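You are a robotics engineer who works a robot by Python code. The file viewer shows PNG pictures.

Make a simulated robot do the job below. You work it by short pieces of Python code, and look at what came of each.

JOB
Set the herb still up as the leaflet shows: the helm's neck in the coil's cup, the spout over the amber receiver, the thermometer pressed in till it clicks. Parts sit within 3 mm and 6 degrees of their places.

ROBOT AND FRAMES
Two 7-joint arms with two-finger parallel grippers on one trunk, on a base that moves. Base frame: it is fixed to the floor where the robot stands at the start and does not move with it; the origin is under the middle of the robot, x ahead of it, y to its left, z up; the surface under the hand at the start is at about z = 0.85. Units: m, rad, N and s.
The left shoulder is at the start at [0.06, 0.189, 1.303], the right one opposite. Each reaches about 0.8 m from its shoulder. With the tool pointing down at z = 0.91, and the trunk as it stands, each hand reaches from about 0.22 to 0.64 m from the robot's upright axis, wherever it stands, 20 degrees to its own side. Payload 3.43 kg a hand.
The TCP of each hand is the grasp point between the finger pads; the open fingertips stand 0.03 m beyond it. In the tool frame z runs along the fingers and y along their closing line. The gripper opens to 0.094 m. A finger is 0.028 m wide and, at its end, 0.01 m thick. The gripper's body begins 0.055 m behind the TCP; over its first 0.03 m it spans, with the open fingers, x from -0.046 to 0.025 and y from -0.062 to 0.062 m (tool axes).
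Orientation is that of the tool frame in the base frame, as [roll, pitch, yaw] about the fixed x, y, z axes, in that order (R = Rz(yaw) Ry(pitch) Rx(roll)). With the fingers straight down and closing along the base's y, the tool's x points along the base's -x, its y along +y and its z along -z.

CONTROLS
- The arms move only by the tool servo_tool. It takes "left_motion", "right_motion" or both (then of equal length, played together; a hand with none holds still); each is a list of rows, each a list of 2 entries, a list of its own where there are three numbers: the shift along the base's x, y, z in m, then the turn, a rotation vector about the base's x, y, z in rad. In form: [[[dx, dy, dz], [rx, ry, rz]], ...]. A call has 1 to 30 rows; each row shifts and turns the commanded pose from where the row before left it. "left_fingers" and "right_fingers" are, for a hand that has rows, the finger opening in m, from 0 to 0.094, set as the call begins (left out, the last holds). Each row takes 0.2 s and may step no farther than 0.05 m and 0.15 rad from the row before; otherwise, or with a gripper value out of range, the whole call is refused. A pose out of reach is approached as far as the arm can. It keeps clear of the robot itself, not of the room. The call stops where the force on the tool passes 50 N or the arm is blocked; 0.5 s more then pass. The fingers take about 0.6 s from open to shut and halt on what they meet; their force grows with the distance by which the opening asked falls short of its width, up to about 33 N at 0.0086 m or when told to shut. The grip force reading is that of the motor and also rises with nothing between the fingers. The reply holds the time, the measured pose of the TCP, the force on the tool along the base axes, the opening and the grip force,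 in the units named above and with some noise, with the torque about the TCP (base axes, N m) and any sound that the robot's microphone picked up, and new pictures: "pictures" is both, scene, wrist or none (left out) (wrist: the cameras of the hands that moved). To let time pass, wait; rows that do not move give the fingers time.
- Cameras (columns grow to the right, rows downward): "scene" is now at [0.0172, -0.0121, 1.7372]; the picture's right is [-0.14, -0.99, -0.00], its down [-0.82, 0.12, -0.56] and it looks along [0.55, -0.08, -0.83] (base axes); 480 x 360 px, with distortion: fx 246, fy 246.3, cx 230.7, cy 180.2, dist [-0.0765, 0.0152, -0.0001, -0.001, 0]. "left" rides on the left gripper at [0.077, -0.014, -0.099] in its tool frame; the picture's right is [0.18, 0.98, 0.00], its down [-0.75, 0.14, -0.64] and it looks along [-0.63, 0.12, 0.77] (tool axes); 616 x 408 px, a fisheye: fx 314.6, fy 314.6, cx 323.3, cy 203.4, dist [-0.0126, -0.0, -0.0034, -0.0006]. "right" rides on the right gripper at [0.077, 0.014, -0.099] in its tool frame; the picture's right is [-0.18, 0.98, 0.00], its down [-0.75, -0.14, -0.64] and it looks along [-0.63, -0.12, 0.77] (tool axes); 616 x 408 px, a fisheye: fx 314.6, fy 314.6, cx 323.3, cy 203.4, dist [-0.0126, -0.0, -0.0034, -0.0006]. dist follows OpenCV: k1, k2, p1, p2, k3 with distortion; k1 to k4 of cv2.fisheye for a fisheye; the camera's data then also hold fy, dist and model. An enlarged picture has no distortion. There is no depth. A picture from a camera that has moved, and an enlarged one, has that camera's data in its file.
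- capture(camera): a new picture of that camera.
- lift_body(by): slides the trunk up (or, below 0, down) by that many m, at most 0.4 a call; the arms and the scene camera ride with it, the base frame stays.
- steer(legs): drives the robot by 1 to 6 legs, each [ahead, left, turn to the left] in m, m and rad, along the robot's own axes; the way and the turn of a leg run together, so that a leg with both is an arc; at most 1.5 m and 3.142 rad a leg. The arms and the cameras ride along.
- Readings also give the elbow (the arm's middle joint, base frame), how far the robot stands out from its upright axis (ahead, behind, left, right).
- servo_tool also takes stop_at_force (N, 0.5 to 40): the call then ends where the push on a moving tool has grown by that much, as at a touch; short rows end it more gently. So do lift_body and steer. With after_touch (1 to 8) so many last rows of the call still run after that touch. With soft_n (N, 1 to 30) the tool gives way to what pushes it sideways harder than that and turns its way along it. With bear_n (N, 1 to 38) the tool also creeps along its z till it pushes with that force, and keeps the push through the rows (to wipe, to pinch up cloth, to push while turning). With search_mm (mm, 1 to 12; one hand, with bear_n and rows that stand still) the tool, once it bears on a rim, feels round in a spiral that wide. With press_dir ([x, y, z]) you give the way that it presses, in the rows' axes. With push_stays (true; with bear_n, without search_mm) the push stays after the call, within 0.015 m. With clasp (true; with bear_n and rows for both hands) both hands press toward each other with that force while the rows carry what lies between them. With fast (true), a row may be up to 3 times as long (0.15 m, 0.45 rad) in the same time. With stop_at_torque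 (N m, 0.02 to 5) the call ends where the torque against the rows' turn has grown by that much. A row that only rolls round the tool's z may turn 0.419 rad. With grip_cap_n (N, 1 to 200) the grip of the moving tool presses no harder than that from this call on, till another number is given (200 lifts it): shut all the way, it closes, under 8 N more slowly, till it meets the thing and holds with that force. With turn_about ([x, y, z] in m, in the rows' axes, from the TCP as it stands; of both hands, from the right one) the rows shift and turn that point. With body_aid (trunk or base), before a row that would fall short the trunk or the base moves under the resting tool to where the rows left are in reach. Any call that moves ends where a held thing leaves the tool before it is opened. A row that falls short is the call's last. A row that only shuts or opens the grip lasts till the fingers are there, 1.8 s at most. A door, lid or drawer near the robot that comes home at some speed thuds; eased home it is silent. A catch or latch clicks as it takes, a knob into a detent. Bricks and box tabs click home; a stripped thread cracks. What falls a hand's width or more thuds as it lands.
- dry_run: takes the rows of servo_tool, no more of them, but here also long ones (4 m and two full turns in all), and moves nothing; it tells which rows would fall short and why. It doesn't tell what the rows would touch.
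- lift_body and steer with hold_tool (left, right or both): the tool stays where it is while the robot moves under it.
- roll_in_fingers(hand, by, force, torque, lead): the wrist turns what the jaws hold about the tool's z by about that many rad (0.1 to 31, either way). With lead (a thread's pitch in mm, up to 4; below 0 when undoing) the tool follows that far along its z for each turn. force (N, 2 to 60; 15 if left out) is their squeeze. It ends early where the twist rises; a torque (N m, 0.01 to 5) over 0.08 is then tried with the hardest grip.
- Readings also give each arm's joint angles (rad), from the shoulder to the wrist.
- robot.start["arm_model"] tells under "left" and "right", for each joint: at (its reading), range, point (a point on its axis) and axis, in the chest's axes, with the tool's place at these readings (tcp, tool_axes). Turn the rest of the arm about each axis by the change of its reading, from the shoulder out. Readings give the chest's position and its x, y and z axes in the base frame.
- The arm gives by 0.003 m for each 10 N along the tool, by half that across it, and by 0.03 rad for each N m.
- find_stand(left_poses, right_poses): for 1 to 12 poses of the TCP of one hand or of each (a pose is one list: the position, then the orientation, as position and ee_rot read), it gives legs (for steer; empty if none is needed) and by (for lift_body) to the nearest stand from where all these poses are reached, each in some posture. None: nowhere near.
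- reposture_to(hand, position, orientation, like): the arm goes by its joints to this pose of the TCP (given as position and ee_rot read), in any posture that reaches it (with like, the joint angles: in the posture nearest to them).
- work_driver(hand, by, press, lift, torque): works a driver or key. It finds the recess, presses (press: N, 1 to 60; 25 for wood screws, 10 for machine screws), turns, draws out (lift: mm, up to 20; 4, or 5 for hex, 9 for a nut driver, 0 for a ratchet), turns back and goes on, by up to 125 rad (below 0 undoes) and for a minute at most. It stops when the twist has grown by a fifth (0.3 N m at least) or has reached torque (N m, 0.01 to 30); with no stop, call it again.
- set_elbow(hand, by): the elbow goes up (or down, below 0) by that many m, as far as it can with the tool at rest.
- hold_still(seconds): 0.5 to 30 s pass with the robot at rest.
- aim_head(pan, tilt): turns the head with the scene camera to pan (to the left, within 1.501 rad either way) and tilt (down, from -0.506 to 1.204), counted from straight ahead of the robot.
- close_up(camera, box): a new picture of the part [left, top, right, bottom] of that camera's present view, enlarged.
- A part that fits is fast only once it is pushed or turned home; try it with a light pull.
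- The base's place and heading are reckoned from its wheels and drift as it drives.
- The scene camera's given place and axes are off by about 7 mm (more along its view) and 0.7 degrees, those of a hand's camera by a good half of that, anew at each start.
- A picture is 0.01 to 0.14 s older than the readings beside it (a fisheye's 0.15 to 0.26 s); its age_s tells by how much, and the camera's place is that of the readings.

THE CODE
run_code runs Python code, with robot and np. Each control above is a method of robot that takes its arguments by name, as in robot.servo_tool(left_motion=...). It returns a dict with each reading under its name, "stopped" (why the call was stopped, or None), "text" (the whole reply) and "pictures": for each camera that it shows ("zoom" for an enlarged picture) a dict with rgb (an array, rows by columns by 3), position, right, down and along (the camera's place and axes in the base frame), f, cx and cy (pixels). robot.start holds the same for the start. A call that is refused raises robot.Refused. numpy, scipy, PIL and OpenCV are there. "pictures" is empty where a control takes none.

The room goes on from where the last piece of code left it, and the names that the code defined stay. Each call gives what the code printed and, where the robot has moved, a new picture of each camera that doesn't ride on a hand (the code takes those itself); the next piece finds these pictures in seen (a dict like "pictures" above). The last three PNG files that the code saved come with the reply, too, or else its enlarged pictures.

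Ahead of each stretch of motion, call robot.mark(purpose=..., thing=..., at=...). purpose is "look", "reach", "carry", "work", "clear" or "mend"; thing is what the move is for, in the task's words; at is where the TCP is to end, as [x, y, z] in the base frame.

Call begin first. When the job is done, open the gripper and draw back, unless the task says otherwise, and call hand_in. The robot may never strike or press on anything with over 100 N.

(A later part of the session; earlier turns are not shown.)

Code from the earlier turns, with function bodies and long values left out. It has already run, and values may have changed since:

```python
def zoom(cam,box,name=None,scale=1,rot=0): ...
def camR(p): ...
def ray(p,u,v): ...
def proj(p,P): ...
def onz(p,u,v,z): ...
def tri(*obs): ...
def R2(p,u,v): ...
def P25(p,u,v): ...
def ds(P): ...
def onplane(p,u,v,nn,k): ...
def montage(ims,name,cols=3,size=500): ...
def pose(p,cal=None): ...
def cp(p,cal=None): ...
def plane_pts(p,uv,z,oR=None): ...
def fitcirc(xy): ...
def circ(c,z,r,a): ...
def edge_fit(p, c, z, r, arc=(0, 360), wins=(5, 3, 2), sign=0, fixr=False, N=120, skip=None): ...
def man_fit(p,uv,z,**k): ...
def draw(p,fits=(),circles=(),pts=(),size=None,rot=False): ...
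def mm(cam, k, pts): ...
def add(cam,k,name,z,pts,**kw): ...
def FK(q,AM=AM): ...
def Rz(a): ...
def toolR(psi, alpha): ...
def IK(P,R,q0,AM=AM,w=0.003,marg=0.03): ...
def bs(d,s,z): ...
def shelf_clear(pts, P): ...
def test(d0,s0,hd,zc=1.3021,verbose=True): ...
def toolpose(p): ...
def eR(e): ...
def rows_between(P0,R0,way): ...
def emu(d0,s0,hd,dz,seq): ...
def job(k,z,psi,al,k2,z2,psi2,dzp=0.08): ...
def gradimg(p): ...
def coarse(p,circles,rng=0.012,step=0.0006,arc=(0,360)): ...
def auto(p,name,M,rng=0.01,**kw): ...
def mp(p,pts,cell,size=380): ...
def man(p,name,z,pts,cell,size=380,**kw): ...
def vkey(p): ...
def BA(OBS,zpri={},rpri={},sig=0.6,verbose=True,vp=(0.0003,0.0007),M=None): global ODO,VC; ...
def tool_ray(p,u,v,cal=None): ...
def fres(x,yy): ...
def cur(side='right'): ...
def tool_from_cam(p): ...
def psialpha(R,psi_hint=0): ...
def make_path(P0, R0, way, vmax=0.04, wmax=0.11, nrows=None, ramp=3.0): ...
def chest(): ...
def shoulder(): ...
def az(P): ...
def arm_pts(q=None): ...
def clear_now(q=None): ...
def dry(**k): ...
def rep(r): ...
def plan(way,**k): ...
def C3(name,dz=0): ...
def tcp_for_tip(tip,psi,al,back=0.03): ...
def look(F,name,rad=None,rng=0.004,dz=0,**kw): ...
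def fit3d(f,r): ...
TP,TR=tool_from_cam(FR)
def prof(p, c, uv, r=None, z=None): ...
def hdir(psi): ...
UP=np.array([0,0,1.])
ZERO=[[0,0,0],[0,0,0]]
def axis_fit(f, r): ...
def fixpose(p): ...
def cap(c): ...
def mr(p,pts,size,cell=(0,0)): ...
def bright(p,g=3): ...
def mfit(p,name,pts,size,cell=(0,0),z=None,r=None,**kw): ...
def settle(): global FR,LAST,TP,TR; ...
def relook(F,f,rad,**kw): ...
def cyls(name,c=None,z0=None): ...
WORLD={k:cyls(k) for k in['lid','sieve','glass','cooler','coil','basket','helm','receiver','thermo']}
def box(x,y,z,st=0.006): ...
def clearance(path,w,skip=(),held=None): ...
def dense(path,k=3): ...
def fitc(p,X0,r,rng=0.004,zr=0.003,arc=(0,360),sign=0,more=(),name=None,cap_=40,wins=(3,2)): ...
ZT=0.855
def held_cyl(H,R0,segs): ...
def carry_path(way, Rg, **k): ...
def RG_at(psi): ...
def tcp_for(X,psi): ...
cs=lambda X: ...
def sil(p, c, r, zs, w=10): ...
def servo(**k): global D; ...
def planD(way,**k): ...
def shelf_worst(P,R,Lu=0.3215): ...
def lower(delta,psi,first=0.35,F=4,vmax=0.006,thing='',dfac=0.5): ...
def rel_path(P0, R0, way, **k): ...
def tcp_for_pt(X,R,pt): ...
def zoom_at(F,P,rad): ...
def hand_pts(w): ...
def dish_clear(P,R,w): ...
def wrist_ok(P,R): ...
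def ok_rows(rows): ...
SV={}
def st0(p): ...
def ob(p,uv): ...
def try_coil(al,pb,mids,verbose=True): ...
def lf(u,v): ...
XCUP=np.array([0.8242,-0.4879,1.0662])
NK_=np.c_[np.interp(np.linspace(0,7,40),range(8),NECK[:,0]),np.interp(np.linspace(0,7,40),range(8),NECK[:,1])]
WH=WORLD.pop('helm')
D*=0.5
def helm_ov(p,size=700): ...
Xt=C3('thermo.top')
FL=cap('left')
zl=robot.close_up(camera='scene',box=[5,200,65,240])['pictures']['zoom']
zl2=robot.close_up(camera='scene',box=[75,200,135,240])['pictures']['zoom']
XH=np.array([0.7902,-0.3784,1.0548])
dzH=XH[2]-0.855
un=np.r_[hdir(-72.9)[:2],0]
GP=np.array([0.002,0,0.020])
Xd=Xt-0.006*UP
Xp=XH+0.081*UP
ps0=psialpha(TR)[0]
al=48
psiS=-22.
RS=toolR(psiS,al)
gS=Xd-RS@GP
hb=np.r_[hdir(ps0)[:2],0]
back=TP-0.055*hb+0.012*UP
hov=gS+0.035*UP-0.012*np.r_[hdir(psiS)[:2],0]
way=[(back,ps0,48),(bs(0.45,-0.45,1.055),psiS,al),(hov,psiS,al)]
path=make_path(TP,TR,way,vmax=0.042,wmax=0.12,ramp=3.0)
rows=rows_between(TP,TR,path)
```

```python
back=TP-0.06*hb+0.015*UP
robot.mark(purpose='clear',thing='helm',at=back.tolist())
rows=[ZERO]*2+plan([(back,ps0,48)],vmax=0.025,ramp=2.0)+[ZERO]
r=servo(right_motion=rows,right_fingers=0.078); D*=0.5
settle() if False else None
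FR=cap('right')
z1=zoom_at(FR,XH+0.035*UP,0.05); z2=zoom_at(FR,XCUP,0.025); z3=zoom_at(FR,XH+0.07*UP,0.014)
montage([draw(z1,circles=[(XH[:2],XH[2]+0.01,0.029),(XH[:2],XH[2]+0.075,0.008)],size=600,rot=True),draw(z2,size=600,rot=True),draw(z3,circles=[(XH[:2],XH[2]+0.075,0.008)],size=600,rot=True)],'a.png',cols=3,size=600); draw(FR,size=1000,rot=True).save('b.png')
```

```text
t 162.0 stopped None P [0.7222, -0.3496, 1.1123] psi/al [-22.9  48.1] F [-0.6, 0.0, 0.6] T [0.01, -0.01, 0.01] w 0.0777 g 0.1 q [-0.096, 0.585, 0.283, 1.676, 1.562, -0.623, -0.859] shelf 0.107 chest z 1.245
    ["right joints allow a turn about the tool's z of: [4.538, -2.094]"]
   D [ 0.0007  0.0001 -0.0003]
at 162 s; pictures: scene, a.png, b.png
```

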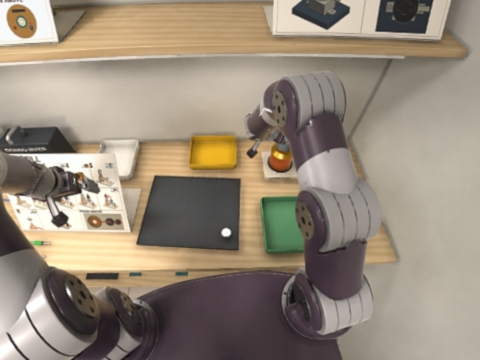

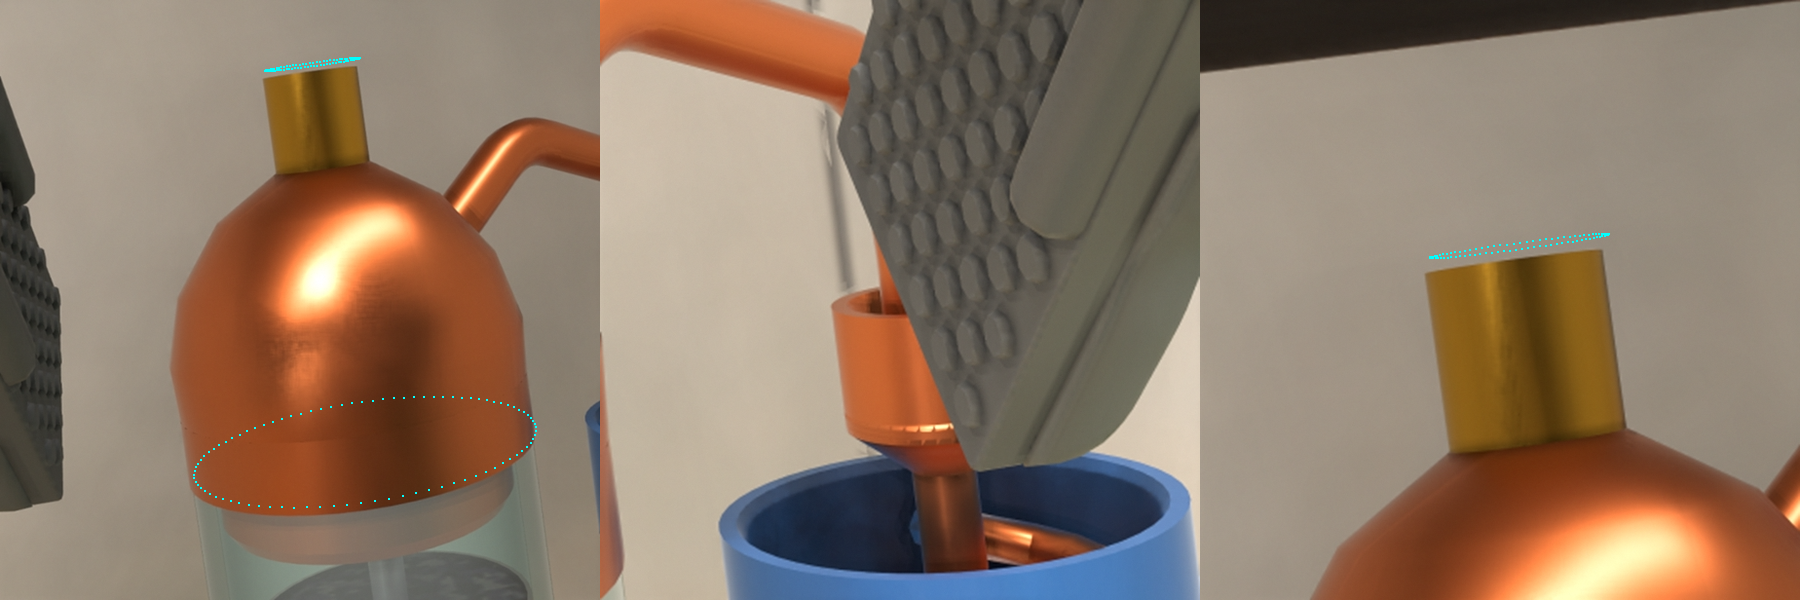

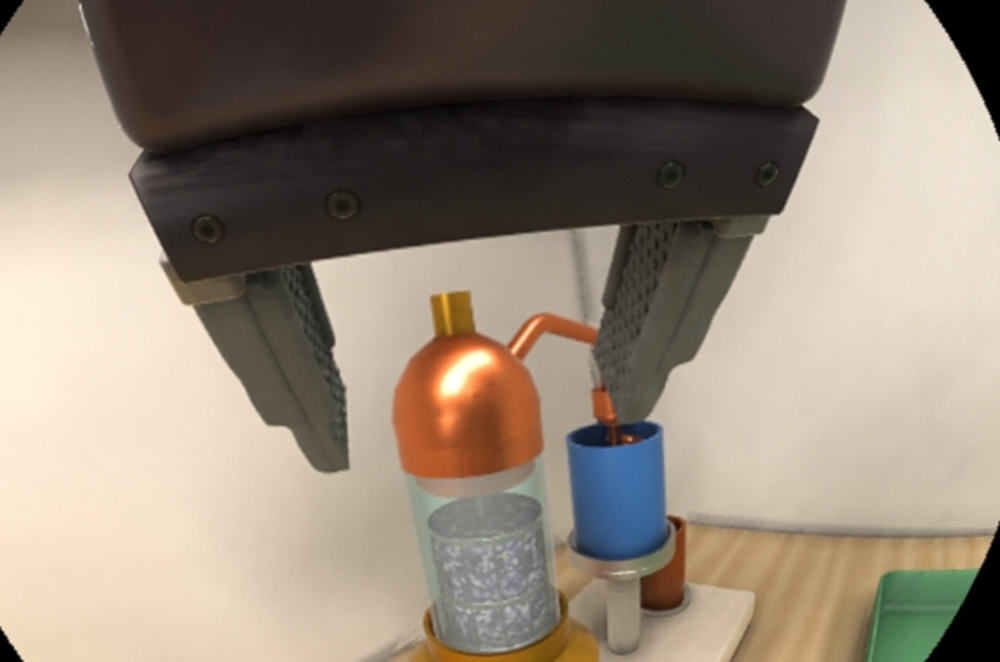

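```python
SV['helm_seated']=z1; SV['collar']=z3
way=[(bs(0.45,-0.45,1.055),psiS,al),(hov,psiS,al)]
path=make_path(TP+D,TR,way,vmax=0.042,wmax=0.12,ramp=2.5); rows=rows_between(TP+D,TR,path)
txt=dry(right_motion=rows); cl=clearance(dense(path),0.056); print(len(rows),ok_rows(rows),txt,cl)
assert 'every row' in txt and ok_rows(rows)
robot.mark(purpose='reach',thing='thermometer',at=hov.tolist())
r=servo(right_motion=rows+[ZERO]*2,right_fingers=0.056); D*=0.5
FR=cap('right'); z1=zoom_at(FR,Xt-0.012*UP,0.026)
montage([draw(z1,circles=[(Xt[:2],Xt[2],0.0156)],size=900,rot=True)],'a.png',cols=1,size=900); draw(FR,size=1000,rot=True).save('b.png')
```

```text
12 True every row is in reach {}
t 164.9 stopped None P [0.4064, -0.2341, 0.9308] psi/al [-22.4  48.1] F [-0.1, 0.0, 0.4] T [-0.05, 0.04, 0.0] w 0.0553 g 0.0 q [-1.021, 0.826, 0.625, 1.681, 1.826, -0.843, -0.012] shelf 0.325 chest z 1.2457
    ["right joints allow a turn about the tool's z of: [3.316, -2.967]"]
   D [ 0.0007  0.0001 -0.0018]
at 165 s; pictures: scene, a.png, b.png
```

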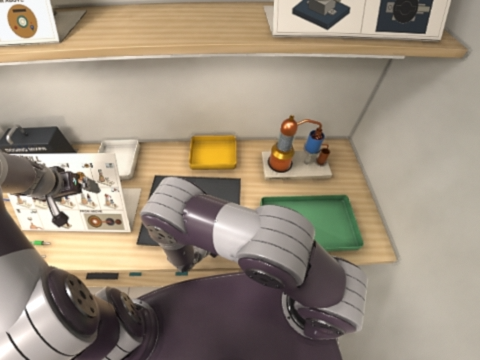

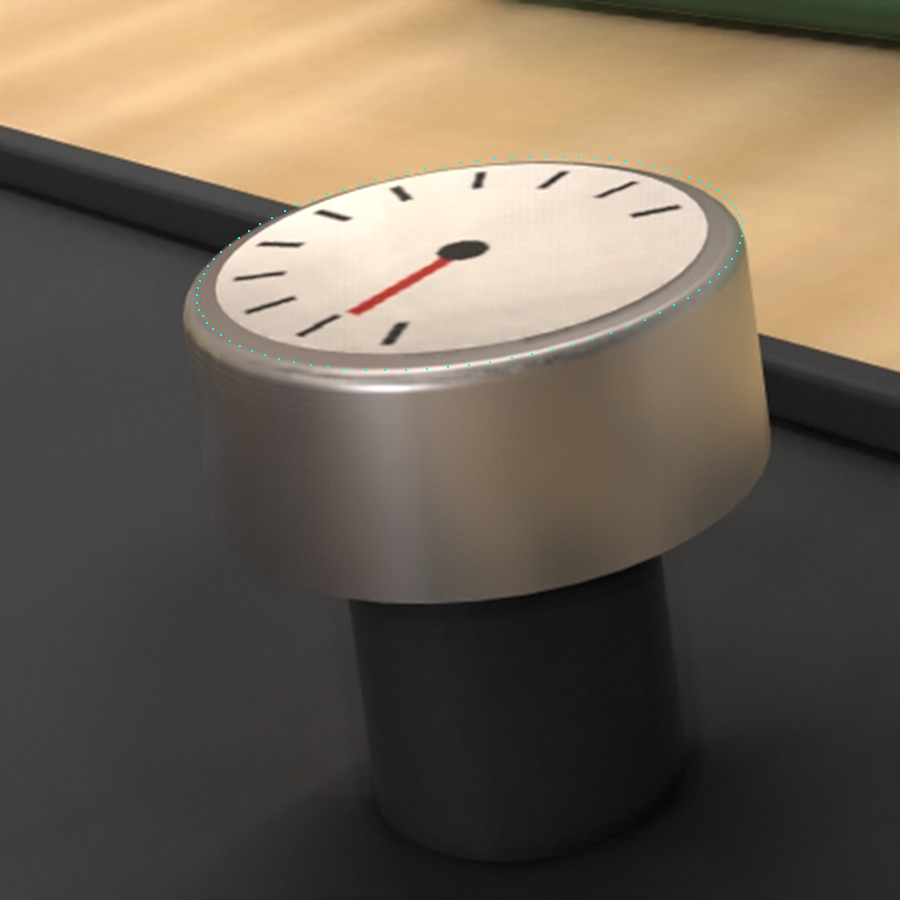

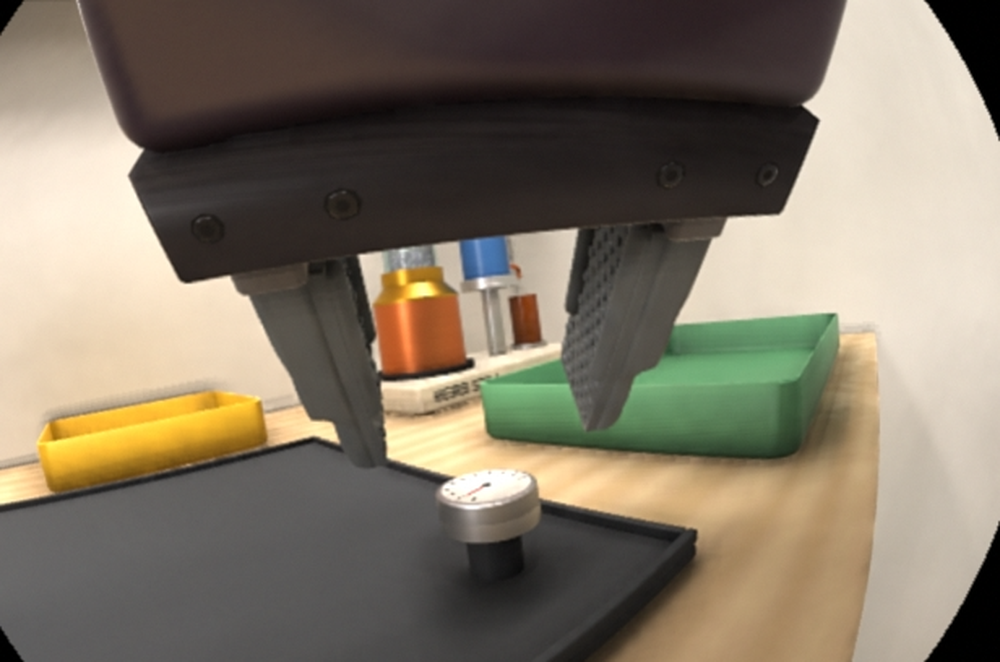

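```python
SV['thermo3']=z1
ff=fitc(z1,Xt,0.014,rng=0.002,zr=0.002,name='face'); print(axis_fit(ff,0.014))
fb=fitc(z1,Xt-0.013*UP,0.016,rng=0.002,zr=0.002,arc=(-40,80),name='dial bottom')
fb0=fitc(z1,np.r_[ff['X'][:2],ZT],0.0095,rng=0.002,zr=0,arc=(-80,80),name='holder base'); print(fb0['r'])
s_=sil(z1,ff['X'],0.016,ff['X'][2]-np.arange(0.003,0.011,0.001))
pts=mr(z1,[(463,250),(352,313),(396,333),(655,212),(318,325)],900); Pn=plane_pts(cp(z1),pts,ff['X'][2]); print(Pn)
for k in (1,2,3,4): v=Pn[k]-Pn[0]; print(np.degrees(np.arctan2(v[1],v[0])),np.linalg.norm(v))
FS=cap('scene'); zs=robot.close_up(camera='scene',box=[255,105,345,185])['pictures']['zoom']
montage([draw(z1,[ff,fb,fb0],size=900,rot=True),zs],'a.png',cols=2,size=900)
```

```text
face [ 0.4306 -0.243   0.8855] d [-0.0002  0.0006  0.0003] rms 0.59 frac 0.75
(array([ 0.4302, -0.2429,  0.8857]), array([ 0.0029, -0.0016]))
dial bottom [ 0.4301 -0.2428  0.8734] d [-0.0006  0.0008  0.0013] rms 0.37 frac 0.97
holder base [ 0.4306 -0.2435  0.8552] d [ 0.     -0.0004  0.0002] rms 0.44 frac 0.54
0.0095
lateral -0.0006 dr -0.0005
[[ 0.433  -0.2431  0.8855]
 [ 0.4297 -0.2342  0.8855]
 [ 0.4255 -0.2347  0.8855]
 [ 0.4294 -0.2541  0.8855]
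 [ 0.4297 -0.232   0.8855]]
110.01879211146992 0.009556315244619262
131.52157988902195 0.011328523879164042
-107.9456038210186 0.011572197737382854
106.63477253780111 0.011606565596939726
at 165 s; pictures: a.png
```

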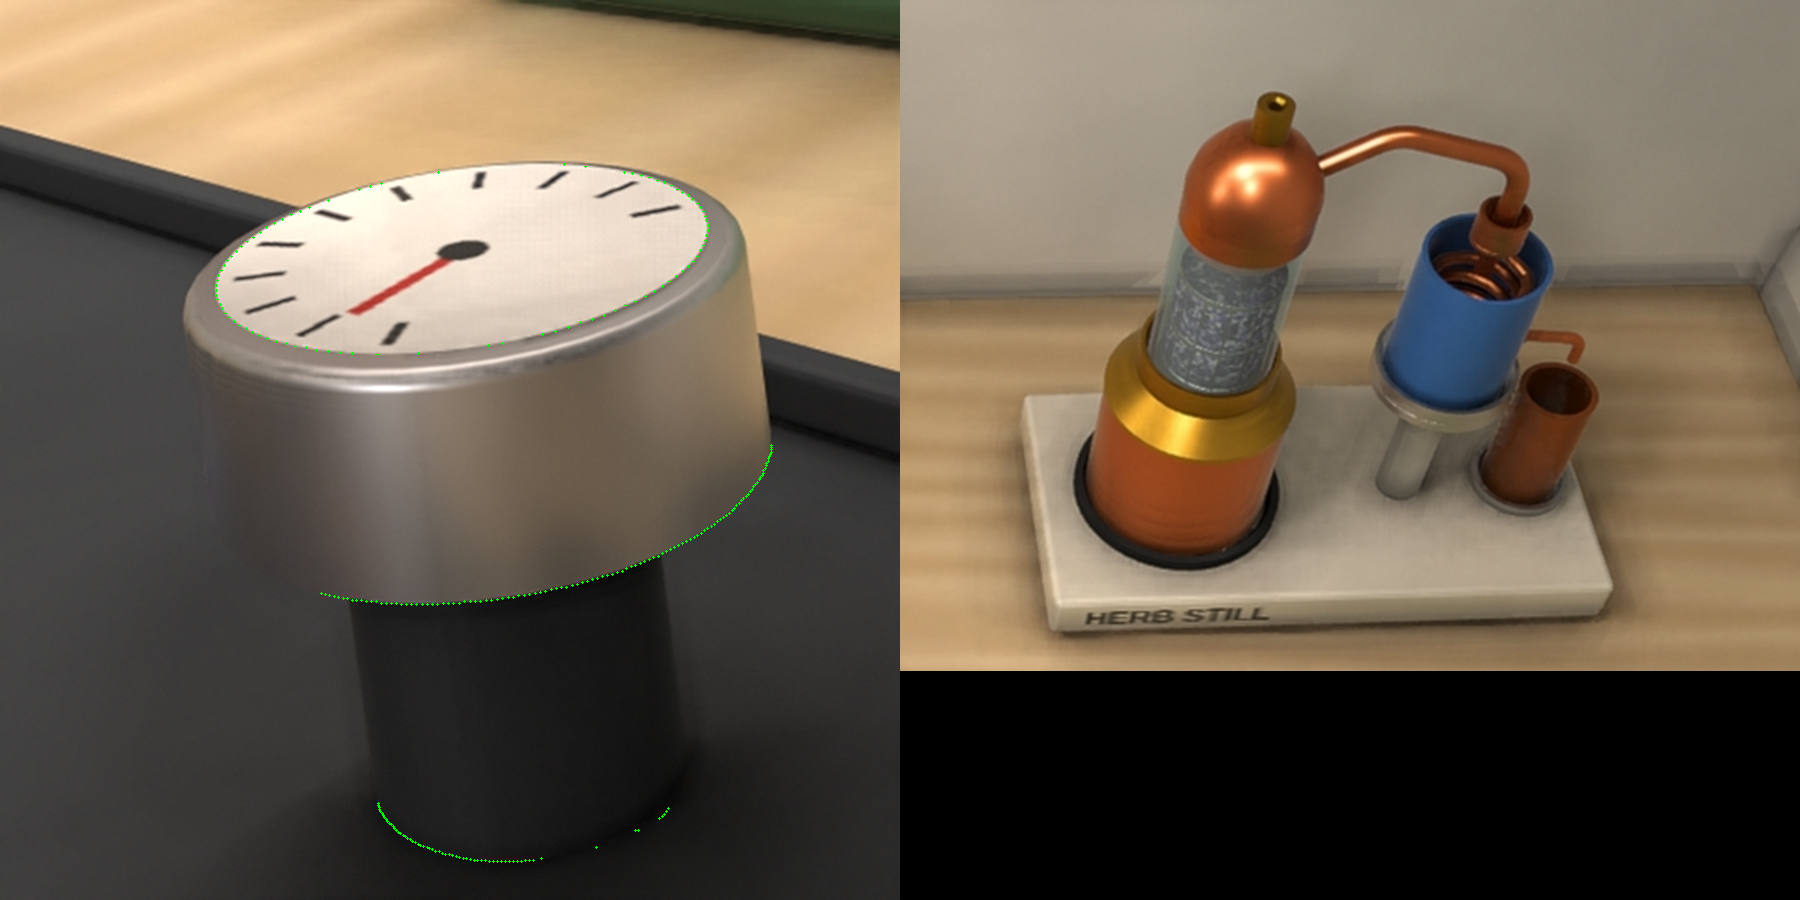

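```python
Xd=np.array([0.4303,-0.2429,0.8793]); gS=Xd-RS@GP
path=make_path(TP+D,TR,[(gS+0.012*UP,psiS,al),(gS,psiS,al)],vmax=0.014,ramp=1.5); rows=rows_between(TP+D,TR,path)
txt=dry(right_motion=rows); print(len(rows),txt,clearance(dense(path),0.05)); assert 'every row' in txt
robot.mark(purpose='reach',thing='thermometer',at=gS.tolist())
r=servo(right_motion=rows+[ZERO]*2,right_fingers=0.046)
FR=cap('right'); z1=zoom_at(FR,Xd-0.005*UP,0.03)
fb=fitc(z1,Xd-0.006*UP,0.016,rng=0.002,zr=0.002,arc=(-60,80),name='dial bottom'); ff=fitc(z1,Xd+0.006*UP,0.014,rng=0.002,zr=0.002,name='face')
s_=sil(z1,Xd,0.016,Xd[2]+np.arange(-0.005,0.004,0.001))
print('dial in tool',TR.T@(fb['X']+0.006*UP-TP),TR.T@(ff['X']-0.006*UP-TP),TR.T@(np.r_[s_,Xd[2]]-TP))
draw(z1,[ff,fb],size=900,rot=True).save('a.png'); draw(FR,size=1000,rot=True).save('b.png')
```

```text
5 every row is in reach {('thermo', 'fing'): 0.009, ('tray', 'fing'): 0.009}
t 166.4 stopped None P [0.4178, -0.2356, 0.895] psi/al [-21.9  48. ] F [0.4, 0.8, 0.5] T [-0.02, -0.03, -0.02] w 0.0455 g 0.1 q [-0.984, 0.932, 0.653, 1.585, 1.742, -0.831, 0.045] shelf 0.319 chest z 1.2457
    ["right joints allow a turn about the tool's z of: [3.316, -3.142]"]
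   D [-0.     -0.0022 -0.0008]
dial bottom [ 0.4319 -0.2423  0.8743] d [0.0016 0.0006 0.001 ] rms 0.65 frac 0.90
face [ 0.4307 -0.2416  0.887 ] d [0.0004 0.0013 0.0017] rms 0.56 frac 0.49
lateral 0.0013 dr -0.0000
dial in tool [ 0.0005 -0.001   0.0214] [ 0.0009 -0.0008  0.0199] [ 0.002  -0.0009  0.0213]
at 166 s; pictures: scene, a.png, b.png
```

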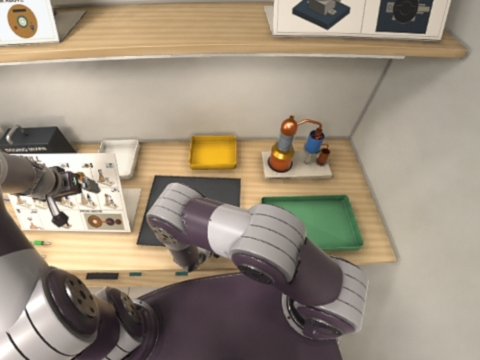

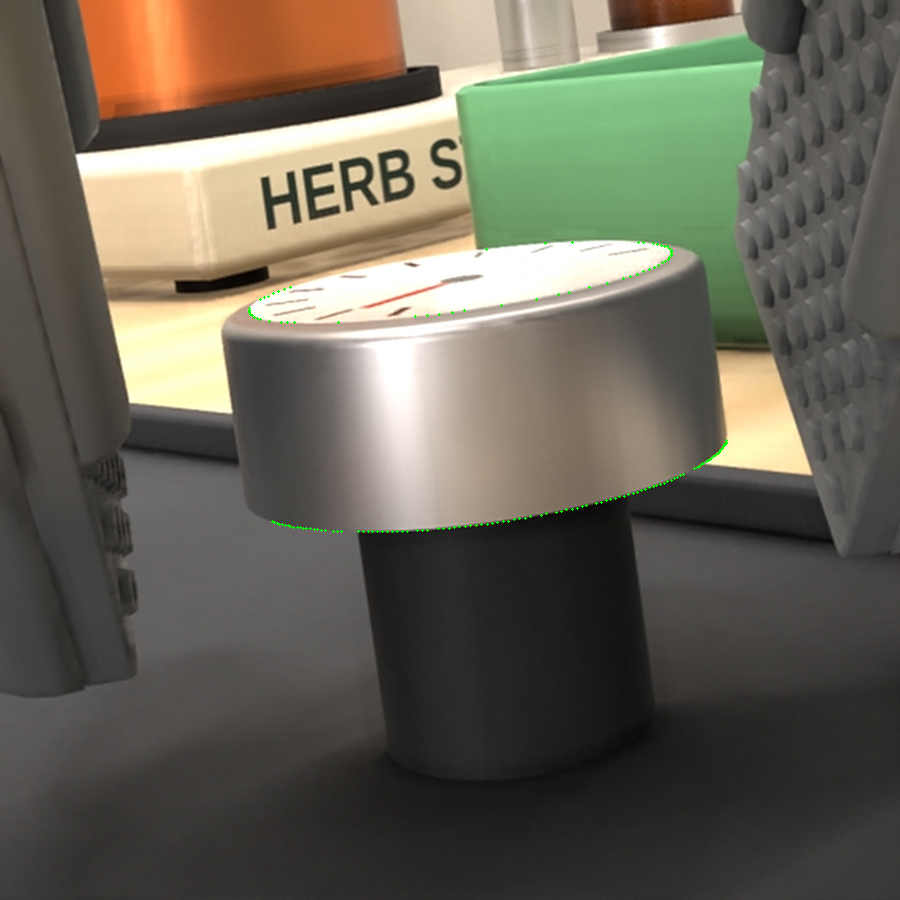

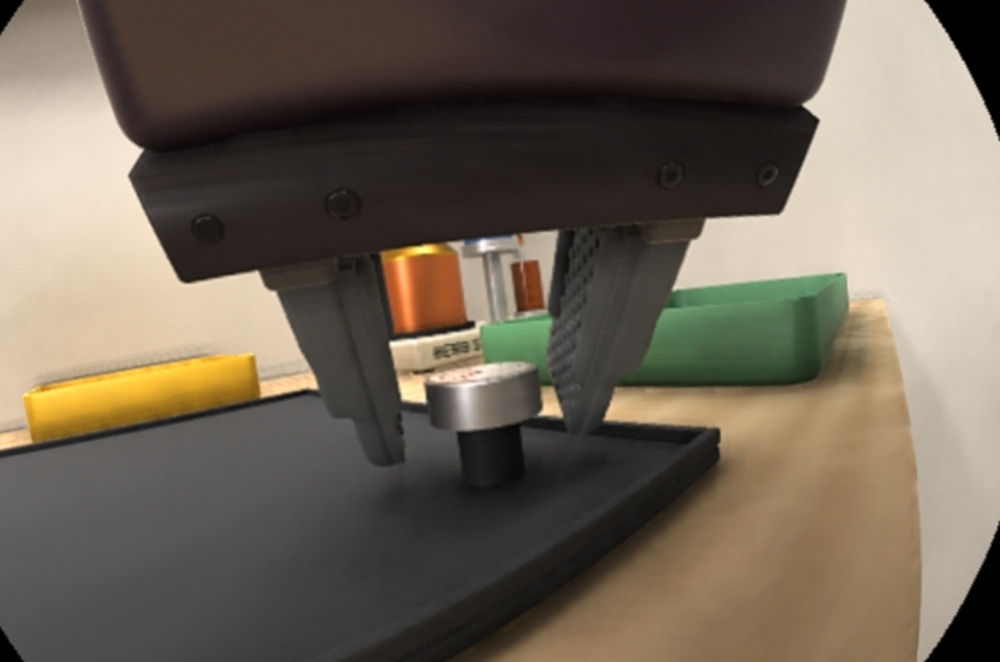

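```python
sh=TR@np.array([0,-0.0008,0])
r=servo(right_motion=[[sh.tolist(),[0,0,0]]]+[ZERO]*3,right_fingers=0.0)
FR=cap('right'); z1=zoom_at(FR,Xd-0.005*UP,0.03)
fb=fitc(z1,Xd-0.006*UP,0.016,rng=0.002,zr=0.002,arc=(-65,65),name='dial bottom'); ff=fitc(z1,Xd+0.006*UP,0.014,rng=0.002,zr=0.002,name='face')
print('dial in tool',TR.T@(fb['X']+0.006*UP-TP),TR.T@(ff['X']-0.006*UP-TP))
draw(z1,[ff,fb],size=900,rot=True).save('a.png')
```

```text
t 167.6 stopped None P [0.4186, -0.2388, 0.8945] psi/al [-21.8  47.8] F [-0.4, 0.8, -1.0] T [-0.01, -0.04, 0.03] w 0.03 g 32.8 q [-0.981, 0.932, 0.653, 1.587, 1.74, -0.829, 0.045] shelf 0.318 chest z 1.2457
    ["right joints allow a turn about the tool's z of: [3.316, -3.142]"]
   D [-0.0011  0.0002 -0.0003]
dial bottom [ 0.4327 -0.2445  0.8741] d [ 0.0024 -0.0016  0.0008] rms 0.69 frac 0.90
face [ 0.4322 -0.2443  0.8867] d [ 0.0019 -0.0014  0.0014] rms 0.57 frac 0.28
dial in tool [ 0.0005 -0.0001  0.0209] [ 0.0004 -0.0001  0.0201]
at 168 s; pictures: scene, a.png
```

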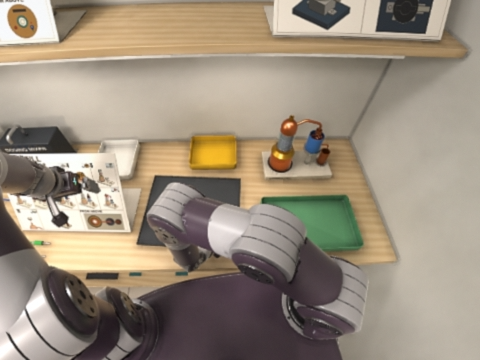

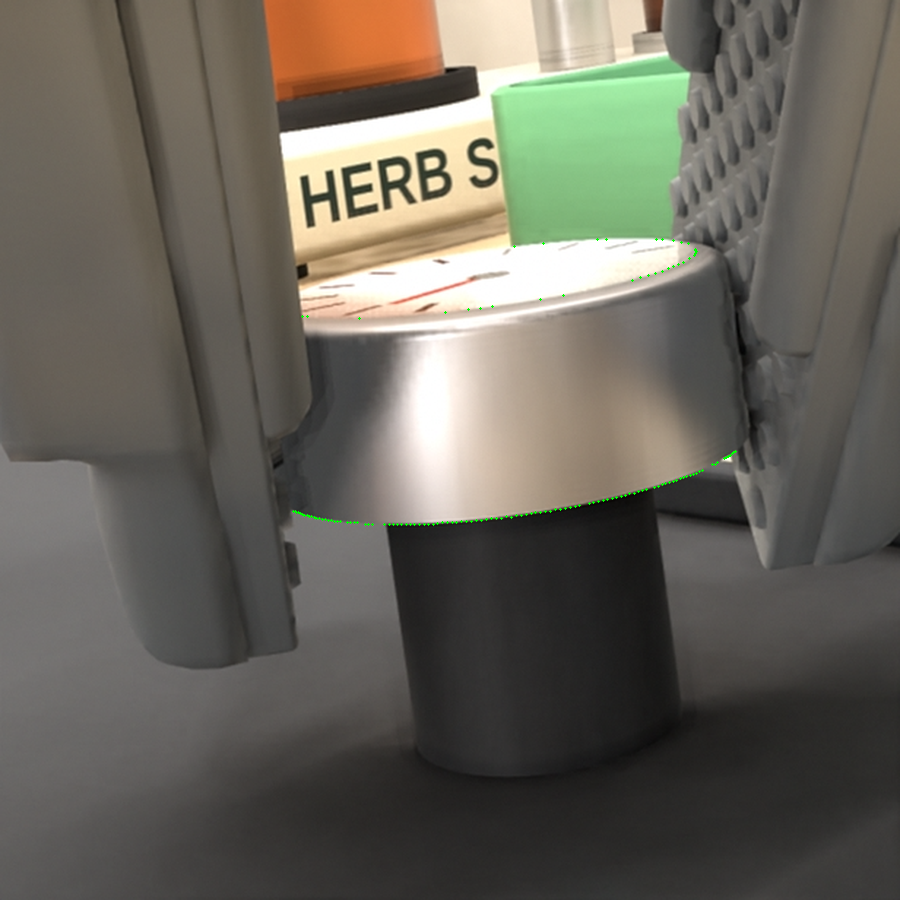

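```python
RG=TR.copy(); HOLD=TR.T@(fb['X']-TP); print(HOLD)   # HOLD = centre of the dial's underside
WT=WORLD.pop('thermo'); WORLD['holder']=[('holder',Xd[:2].copy(),0.0095,ZT,0.8735)]
tgt=TP+0.032*UP; robot.mark(purpose='carry',thing='thermometer',at=tgt.tolist())
p1=carry_path([(tgt,psialpha(TR)[0])],RG,vmax=0.008,ramp=1.5)
r=servo(right_motion=rows_between(TP,TR,p1)+[ZERO]*2,stop_at_force=12)
FR=cap('right'); B0=TP+TR@HOLD; z1=zoom_at(FR,B0-0.008*UP,0.028); z2=zoom_at(FR,B0-0.009*UP,0.011)
montage([draw(z1,circles=[(B0[:2],B0[2],0.016)],size=900,rot=True),draw(z2,pts=[B0-k*0.002*UP for k in range(11)],size=900,rot=True)],'a.png',cols=2,size=900)
```

```text
[ 0.0049 -0.0001  0.0249]
t 169.7 stopped None P [0.4186, -0.2389, 0.9263] psi/al [-21.8  47.8] F [0.1, -1.6, -0.7] T [0.02, 0.02, -0.04] w 0.03 g 32.6 q [-0.984, 0.826, 0.642, 1.677, 1.765, -0.834, 0.01] shelf 0.317 chest z 1.2457
    ["right joints allow a turn about the tool's z of: [3.316, -3.142]"]
   D [-0.0011  0.0003 -0.0001]
at 170 s; pictures: scene, a.png
```

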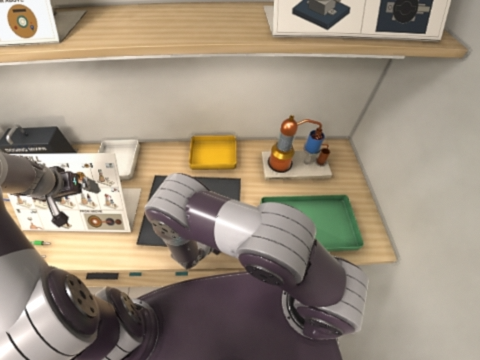

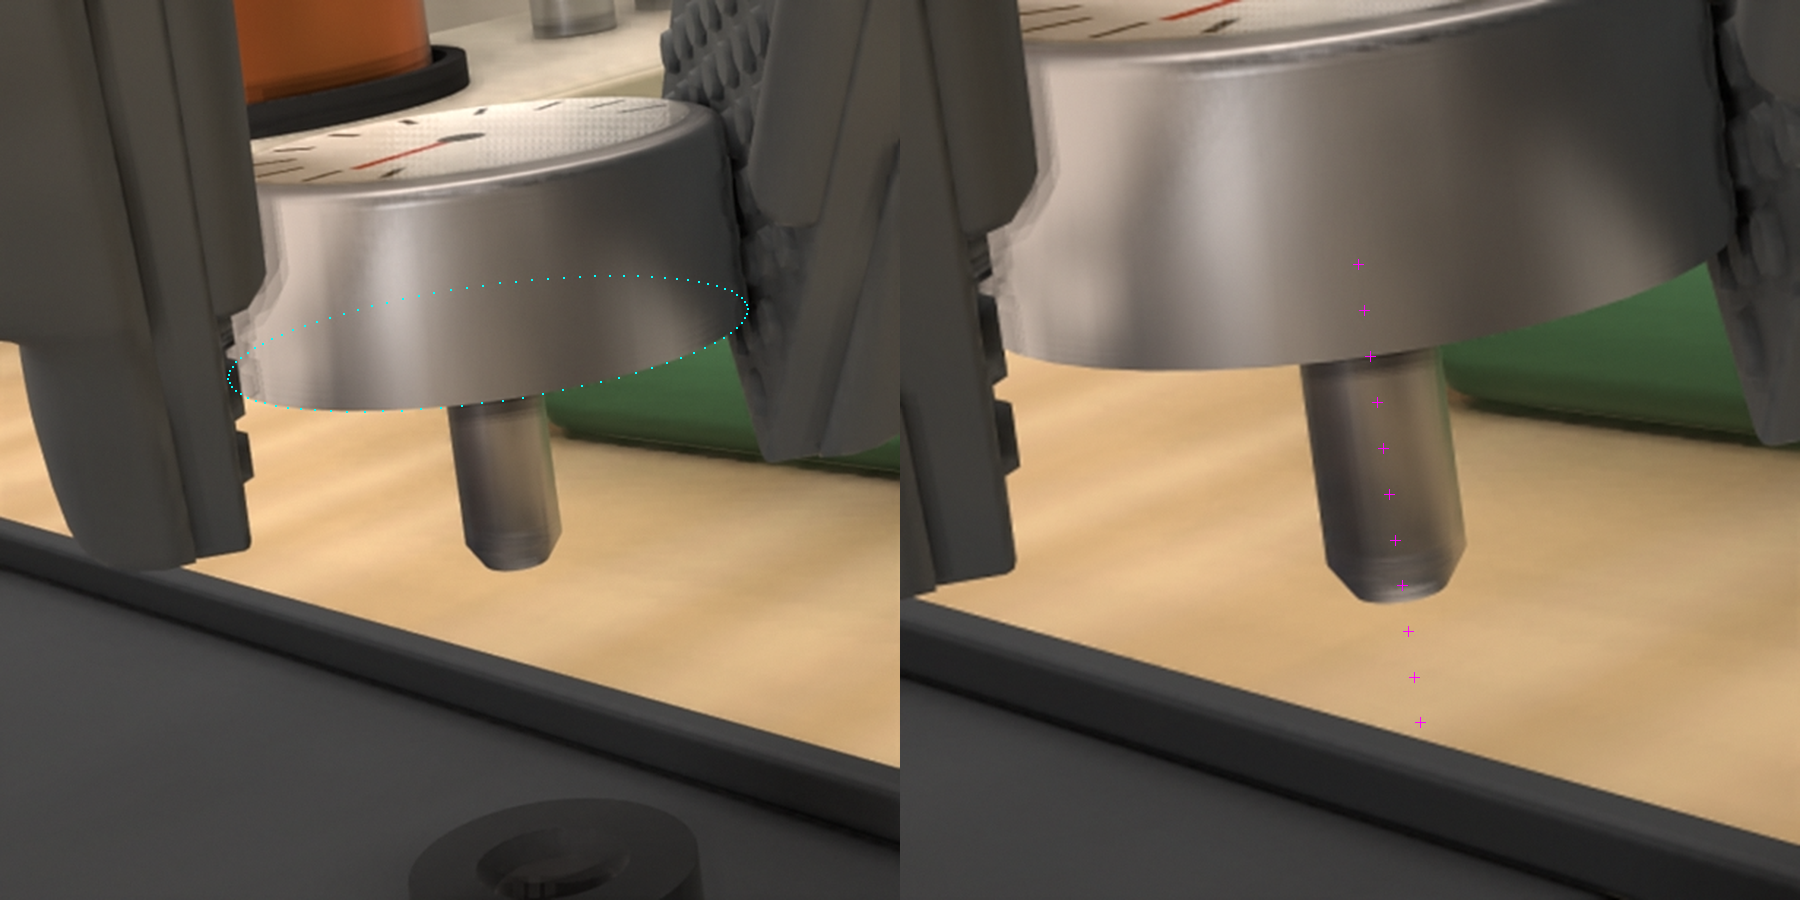

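```python
psiP=psialpha(RG)[0]+5.3; XK=XH+0.075*UP
HELD=held_cyl(HOLD,RG,[(0.016,0),(0.016,0.012),(0.003,-0.014)])
hovP=tcp_for(XK+0.022*UP,psiP); print(hovP,ds(hovP))
way=[(bs(0.42,-0.42,1.06),psiP-3),(bs(0.57,-0.53,1.168),psiP),(hovP,psiP)]
path=carry_path(way,RG,vmax=0.04,wmax=0.12,ramp=3.0); rows=rows_between(TP,TR,path)
txt=dry(right_motion=rows); cl=clearance(dense(path),0.03,held=HELD); sw=min(shelf_worst(P,R) for P,R in path)
print(len(rows),ok_rows(rows),txt,cl,sw)
assert 'every row' in txt and ok_rows(rows) and sw>0.035 and min(cl.values())>0.005
robot.mark(purpose='carry',thing='thermometer',at=hovP.tolist())
r=servo(right_motion=rows+[ZERO]*3); D*=0.5
FR=cap('right'); B0=TP+TR@HOLD; print(B0)
z1=zoom_at(FR,XK+0.012*UP,0.028); z2=zoom_at(FR,XK+0.002*UP,0.012); z3=zoom_at(FR,XH+0.03*UP,0.042)
montage([draw(z1,circles=[(B0[:2],B0[2],0.016),(XK[:2],XK[2],0.008)],size=900,rot=True),draw(z2,pts=[B0-k*0.002*UP for k in range(13)],size=900,rot=True)],'a.png',cols=2,size=900); draw(FR,size=1000,rot=True).save('b.png')
```

```text
[ 0.7757 -0.374   1.1722] [ 0.6443 -0.5714  1.1722]
15 True every row is in reach {('helm', 'fing'): 0.014, ('helm', 'held'): 0.008} 0.05
t 173.6 stopped None P [0.7743, -0.3725, 1.1713] psi/al [-16.3  48.1] F [0.0, 0.2, 0.6] T [-0.04, 0.04, 0.02] w 0.03 g 32.5 q [0.035, 0.6, 0.11, 1.635, 1.712, -0.475, -1.25] shelf 0.047 chest z 1.2463
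    ["right joints allow a turn about the tool's z of: [5.061, -1.745]"]
   D [ 0.0002 -0.0012  0.0007]
[ 0.7889 -0.3769  1.151 ]
at 174 s; pictures: scene, a.png, b.png
```

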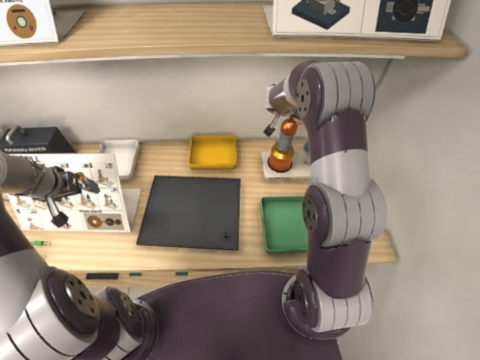

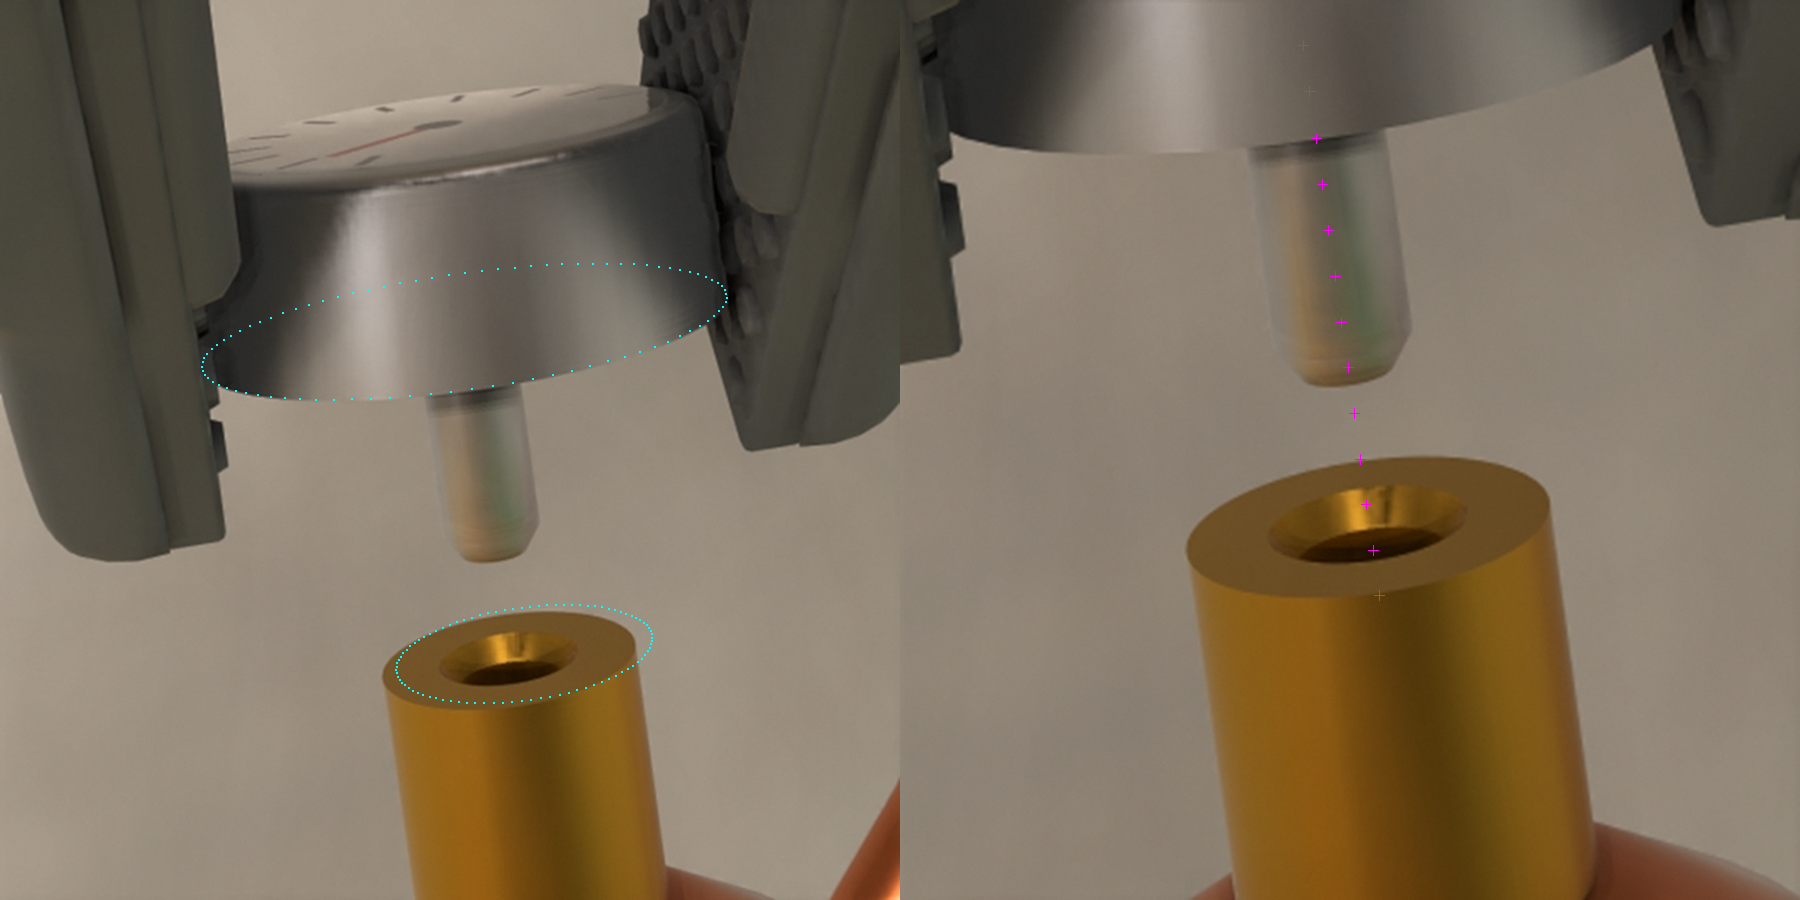

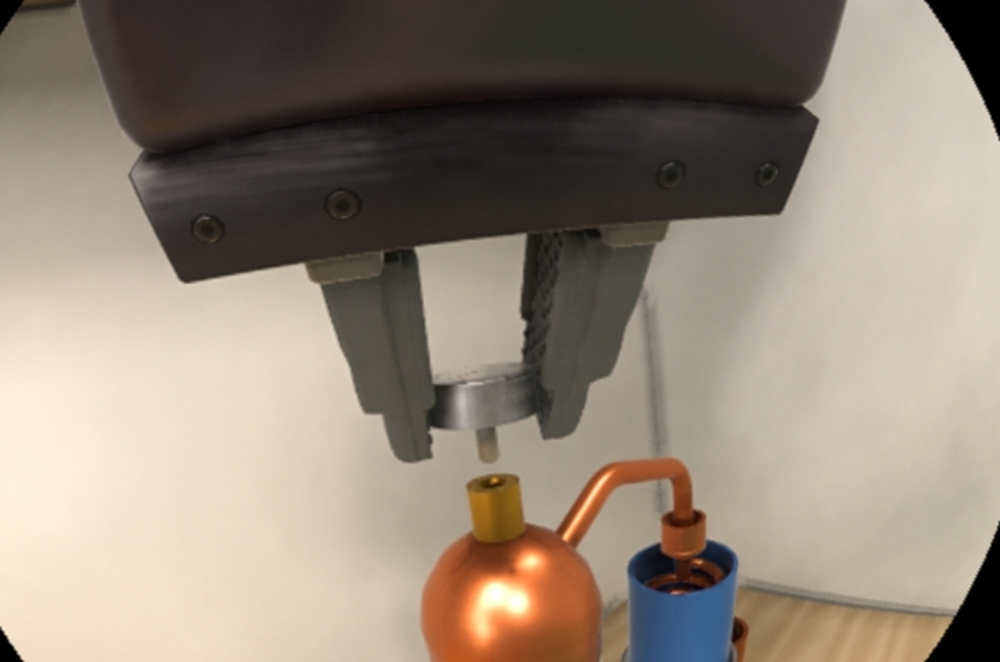

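```python
fsh=fitc(SV['helm_seated'],XH+0.010*UP,0.029,rng=0.002,zr=0.002,arc=(-75,75),name='shoulder(prev)')
sil(SV['collar'],fsh['X'],0.008,XH[2]+np.arange(0.062,0.072,0.001))
fk=fitc(z2,XK,0.008,rng=0.002,zr=0.002,name='collar'); print(axis_fit(fk,0.008))
fk1=fitc(z1,XK,0.008,rng=0.002,zr=0.002,name='collar z1')
fb=fitc(z1,B0,0.016,rng=0.002,zr=0.002,arc=(-65,65),name='dial bottom')
fs3=fitc(z3,XH+0.010*UP,0.029,rng=0.002,zr=0.002,arc=(-50,50),name='shoulder')
print('given',FR.get('given'),FR['position'])
sil(z2,XK,0.008,XK[2]-np.arange(0.002,0.010,0.001)); sil(z2,B0,0.003,B0[2]-np.arange(0.006,0.012,0.001))
montage([draw(z1,[fb,fk1],size=600,rot=True),draw(z2,[fk],size=600,rot=True),draw(z3,[fs3],size=600,rot=True)],'a.png',cols=3,size=600)
```

```text
shoulder(prev) [ 0.7886 -0.3769  1.0643] d [-0.0016  0.0015 -0.0005] rms 0.42 frac 0.94
lateral 0.0000 dr -0.0002
collar [ 0.7916 -0.3779  1.1291] d [ 0.0014  0.0005 -0.0007] rms 0.42 frac 0.95
(array([ 0.7918, -0.378 ,  1.129 ]), array([-0.0011,  0.0007]))
collar z1 [ 0.7918 -0.378   1.129 ] d [ 0.0016  0.0004 -0.0008] rms 0.45 frac 0.98
dial bottom [ 0.7889 -0.3769  1.1509] d [-0.0001 -0.0001 -0.0001] rms 0.63 frac 0.86
shoulder [ 0.7897 -0.3772  1.0658] d [-0.0005  0.0012  0.001 ] rms 0.14 frac 0.28
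given [ 0.6577 -0.3238  1.18  ] [ 0.6583 -0.3234  1.1791]
lateral 0.0010 dr -0.0002
lateral -0.0011 dr -0.0011
at 174 s; pictures: a.png
```

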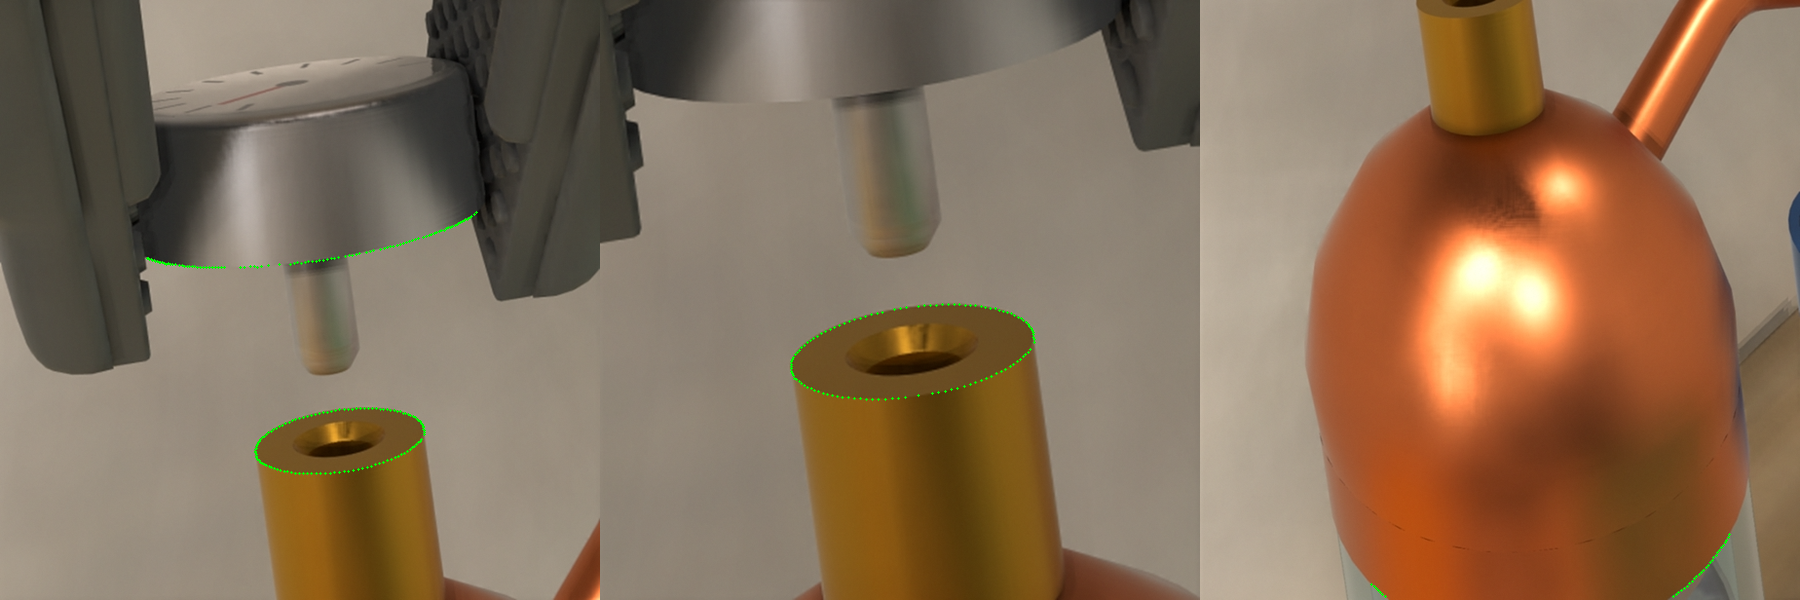

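```python
r=lower([0.0019,-0.0008,-0.0102],psialpha(TR)[0],first=0.35,F=4,vmax=0.003,thing='thermometer',dfac=0.3)
FR=cap('right'); B0=TP+TR@HOLD; print(B0)
z1=zoom_at(FR,XK+0.005*UP,0.028); z2=zoom_at(FR,XK+0.001*UP,0.011)
fk=fitc(z2,XK,0.008,rng=0.002,zr=0.002,name='collar',arc=[(-140,140)] if False else (-140,140))
montage([draw(z1,circles=[(B0[:2],B0[2],0.016)],size=900,rot=True),draw(z2,[fk],pts=[B0-k*0.002*UP for k in range(8)],size=900,rot=True)],'a.png',cols=2,size=900)
```

```text
t 176.1 stopped None P [0.7763, -0.3742, 1.1605] psi/al [-16.5  47.4] F [-0.6, -0.5, -0.1] T [-0.02, -0.04, -0.01] w 0.03 g 33.0 q [0.04, 0.623, 0.119, 1.621, 1.698, -0.471, -1.237] shelf 0.054 chest z 1.2463
    ["right joints allow a turn about the tool's z of: [5.061, -1.745]"]
   D [-0.      0.0005  0.001 ]
left to go [-0.0001  0.0009  0.0006] part [ 0.7907 -0.3786  1.14  ]
[ 0.7907 -0.3786  1.14  ]
collar [ 0.7899 -0.3784  1.1293] d [-0.0003  0.     -0.0005] rms 0.43 frac 0.94
at 176 s; pictures: scene, a.png
```

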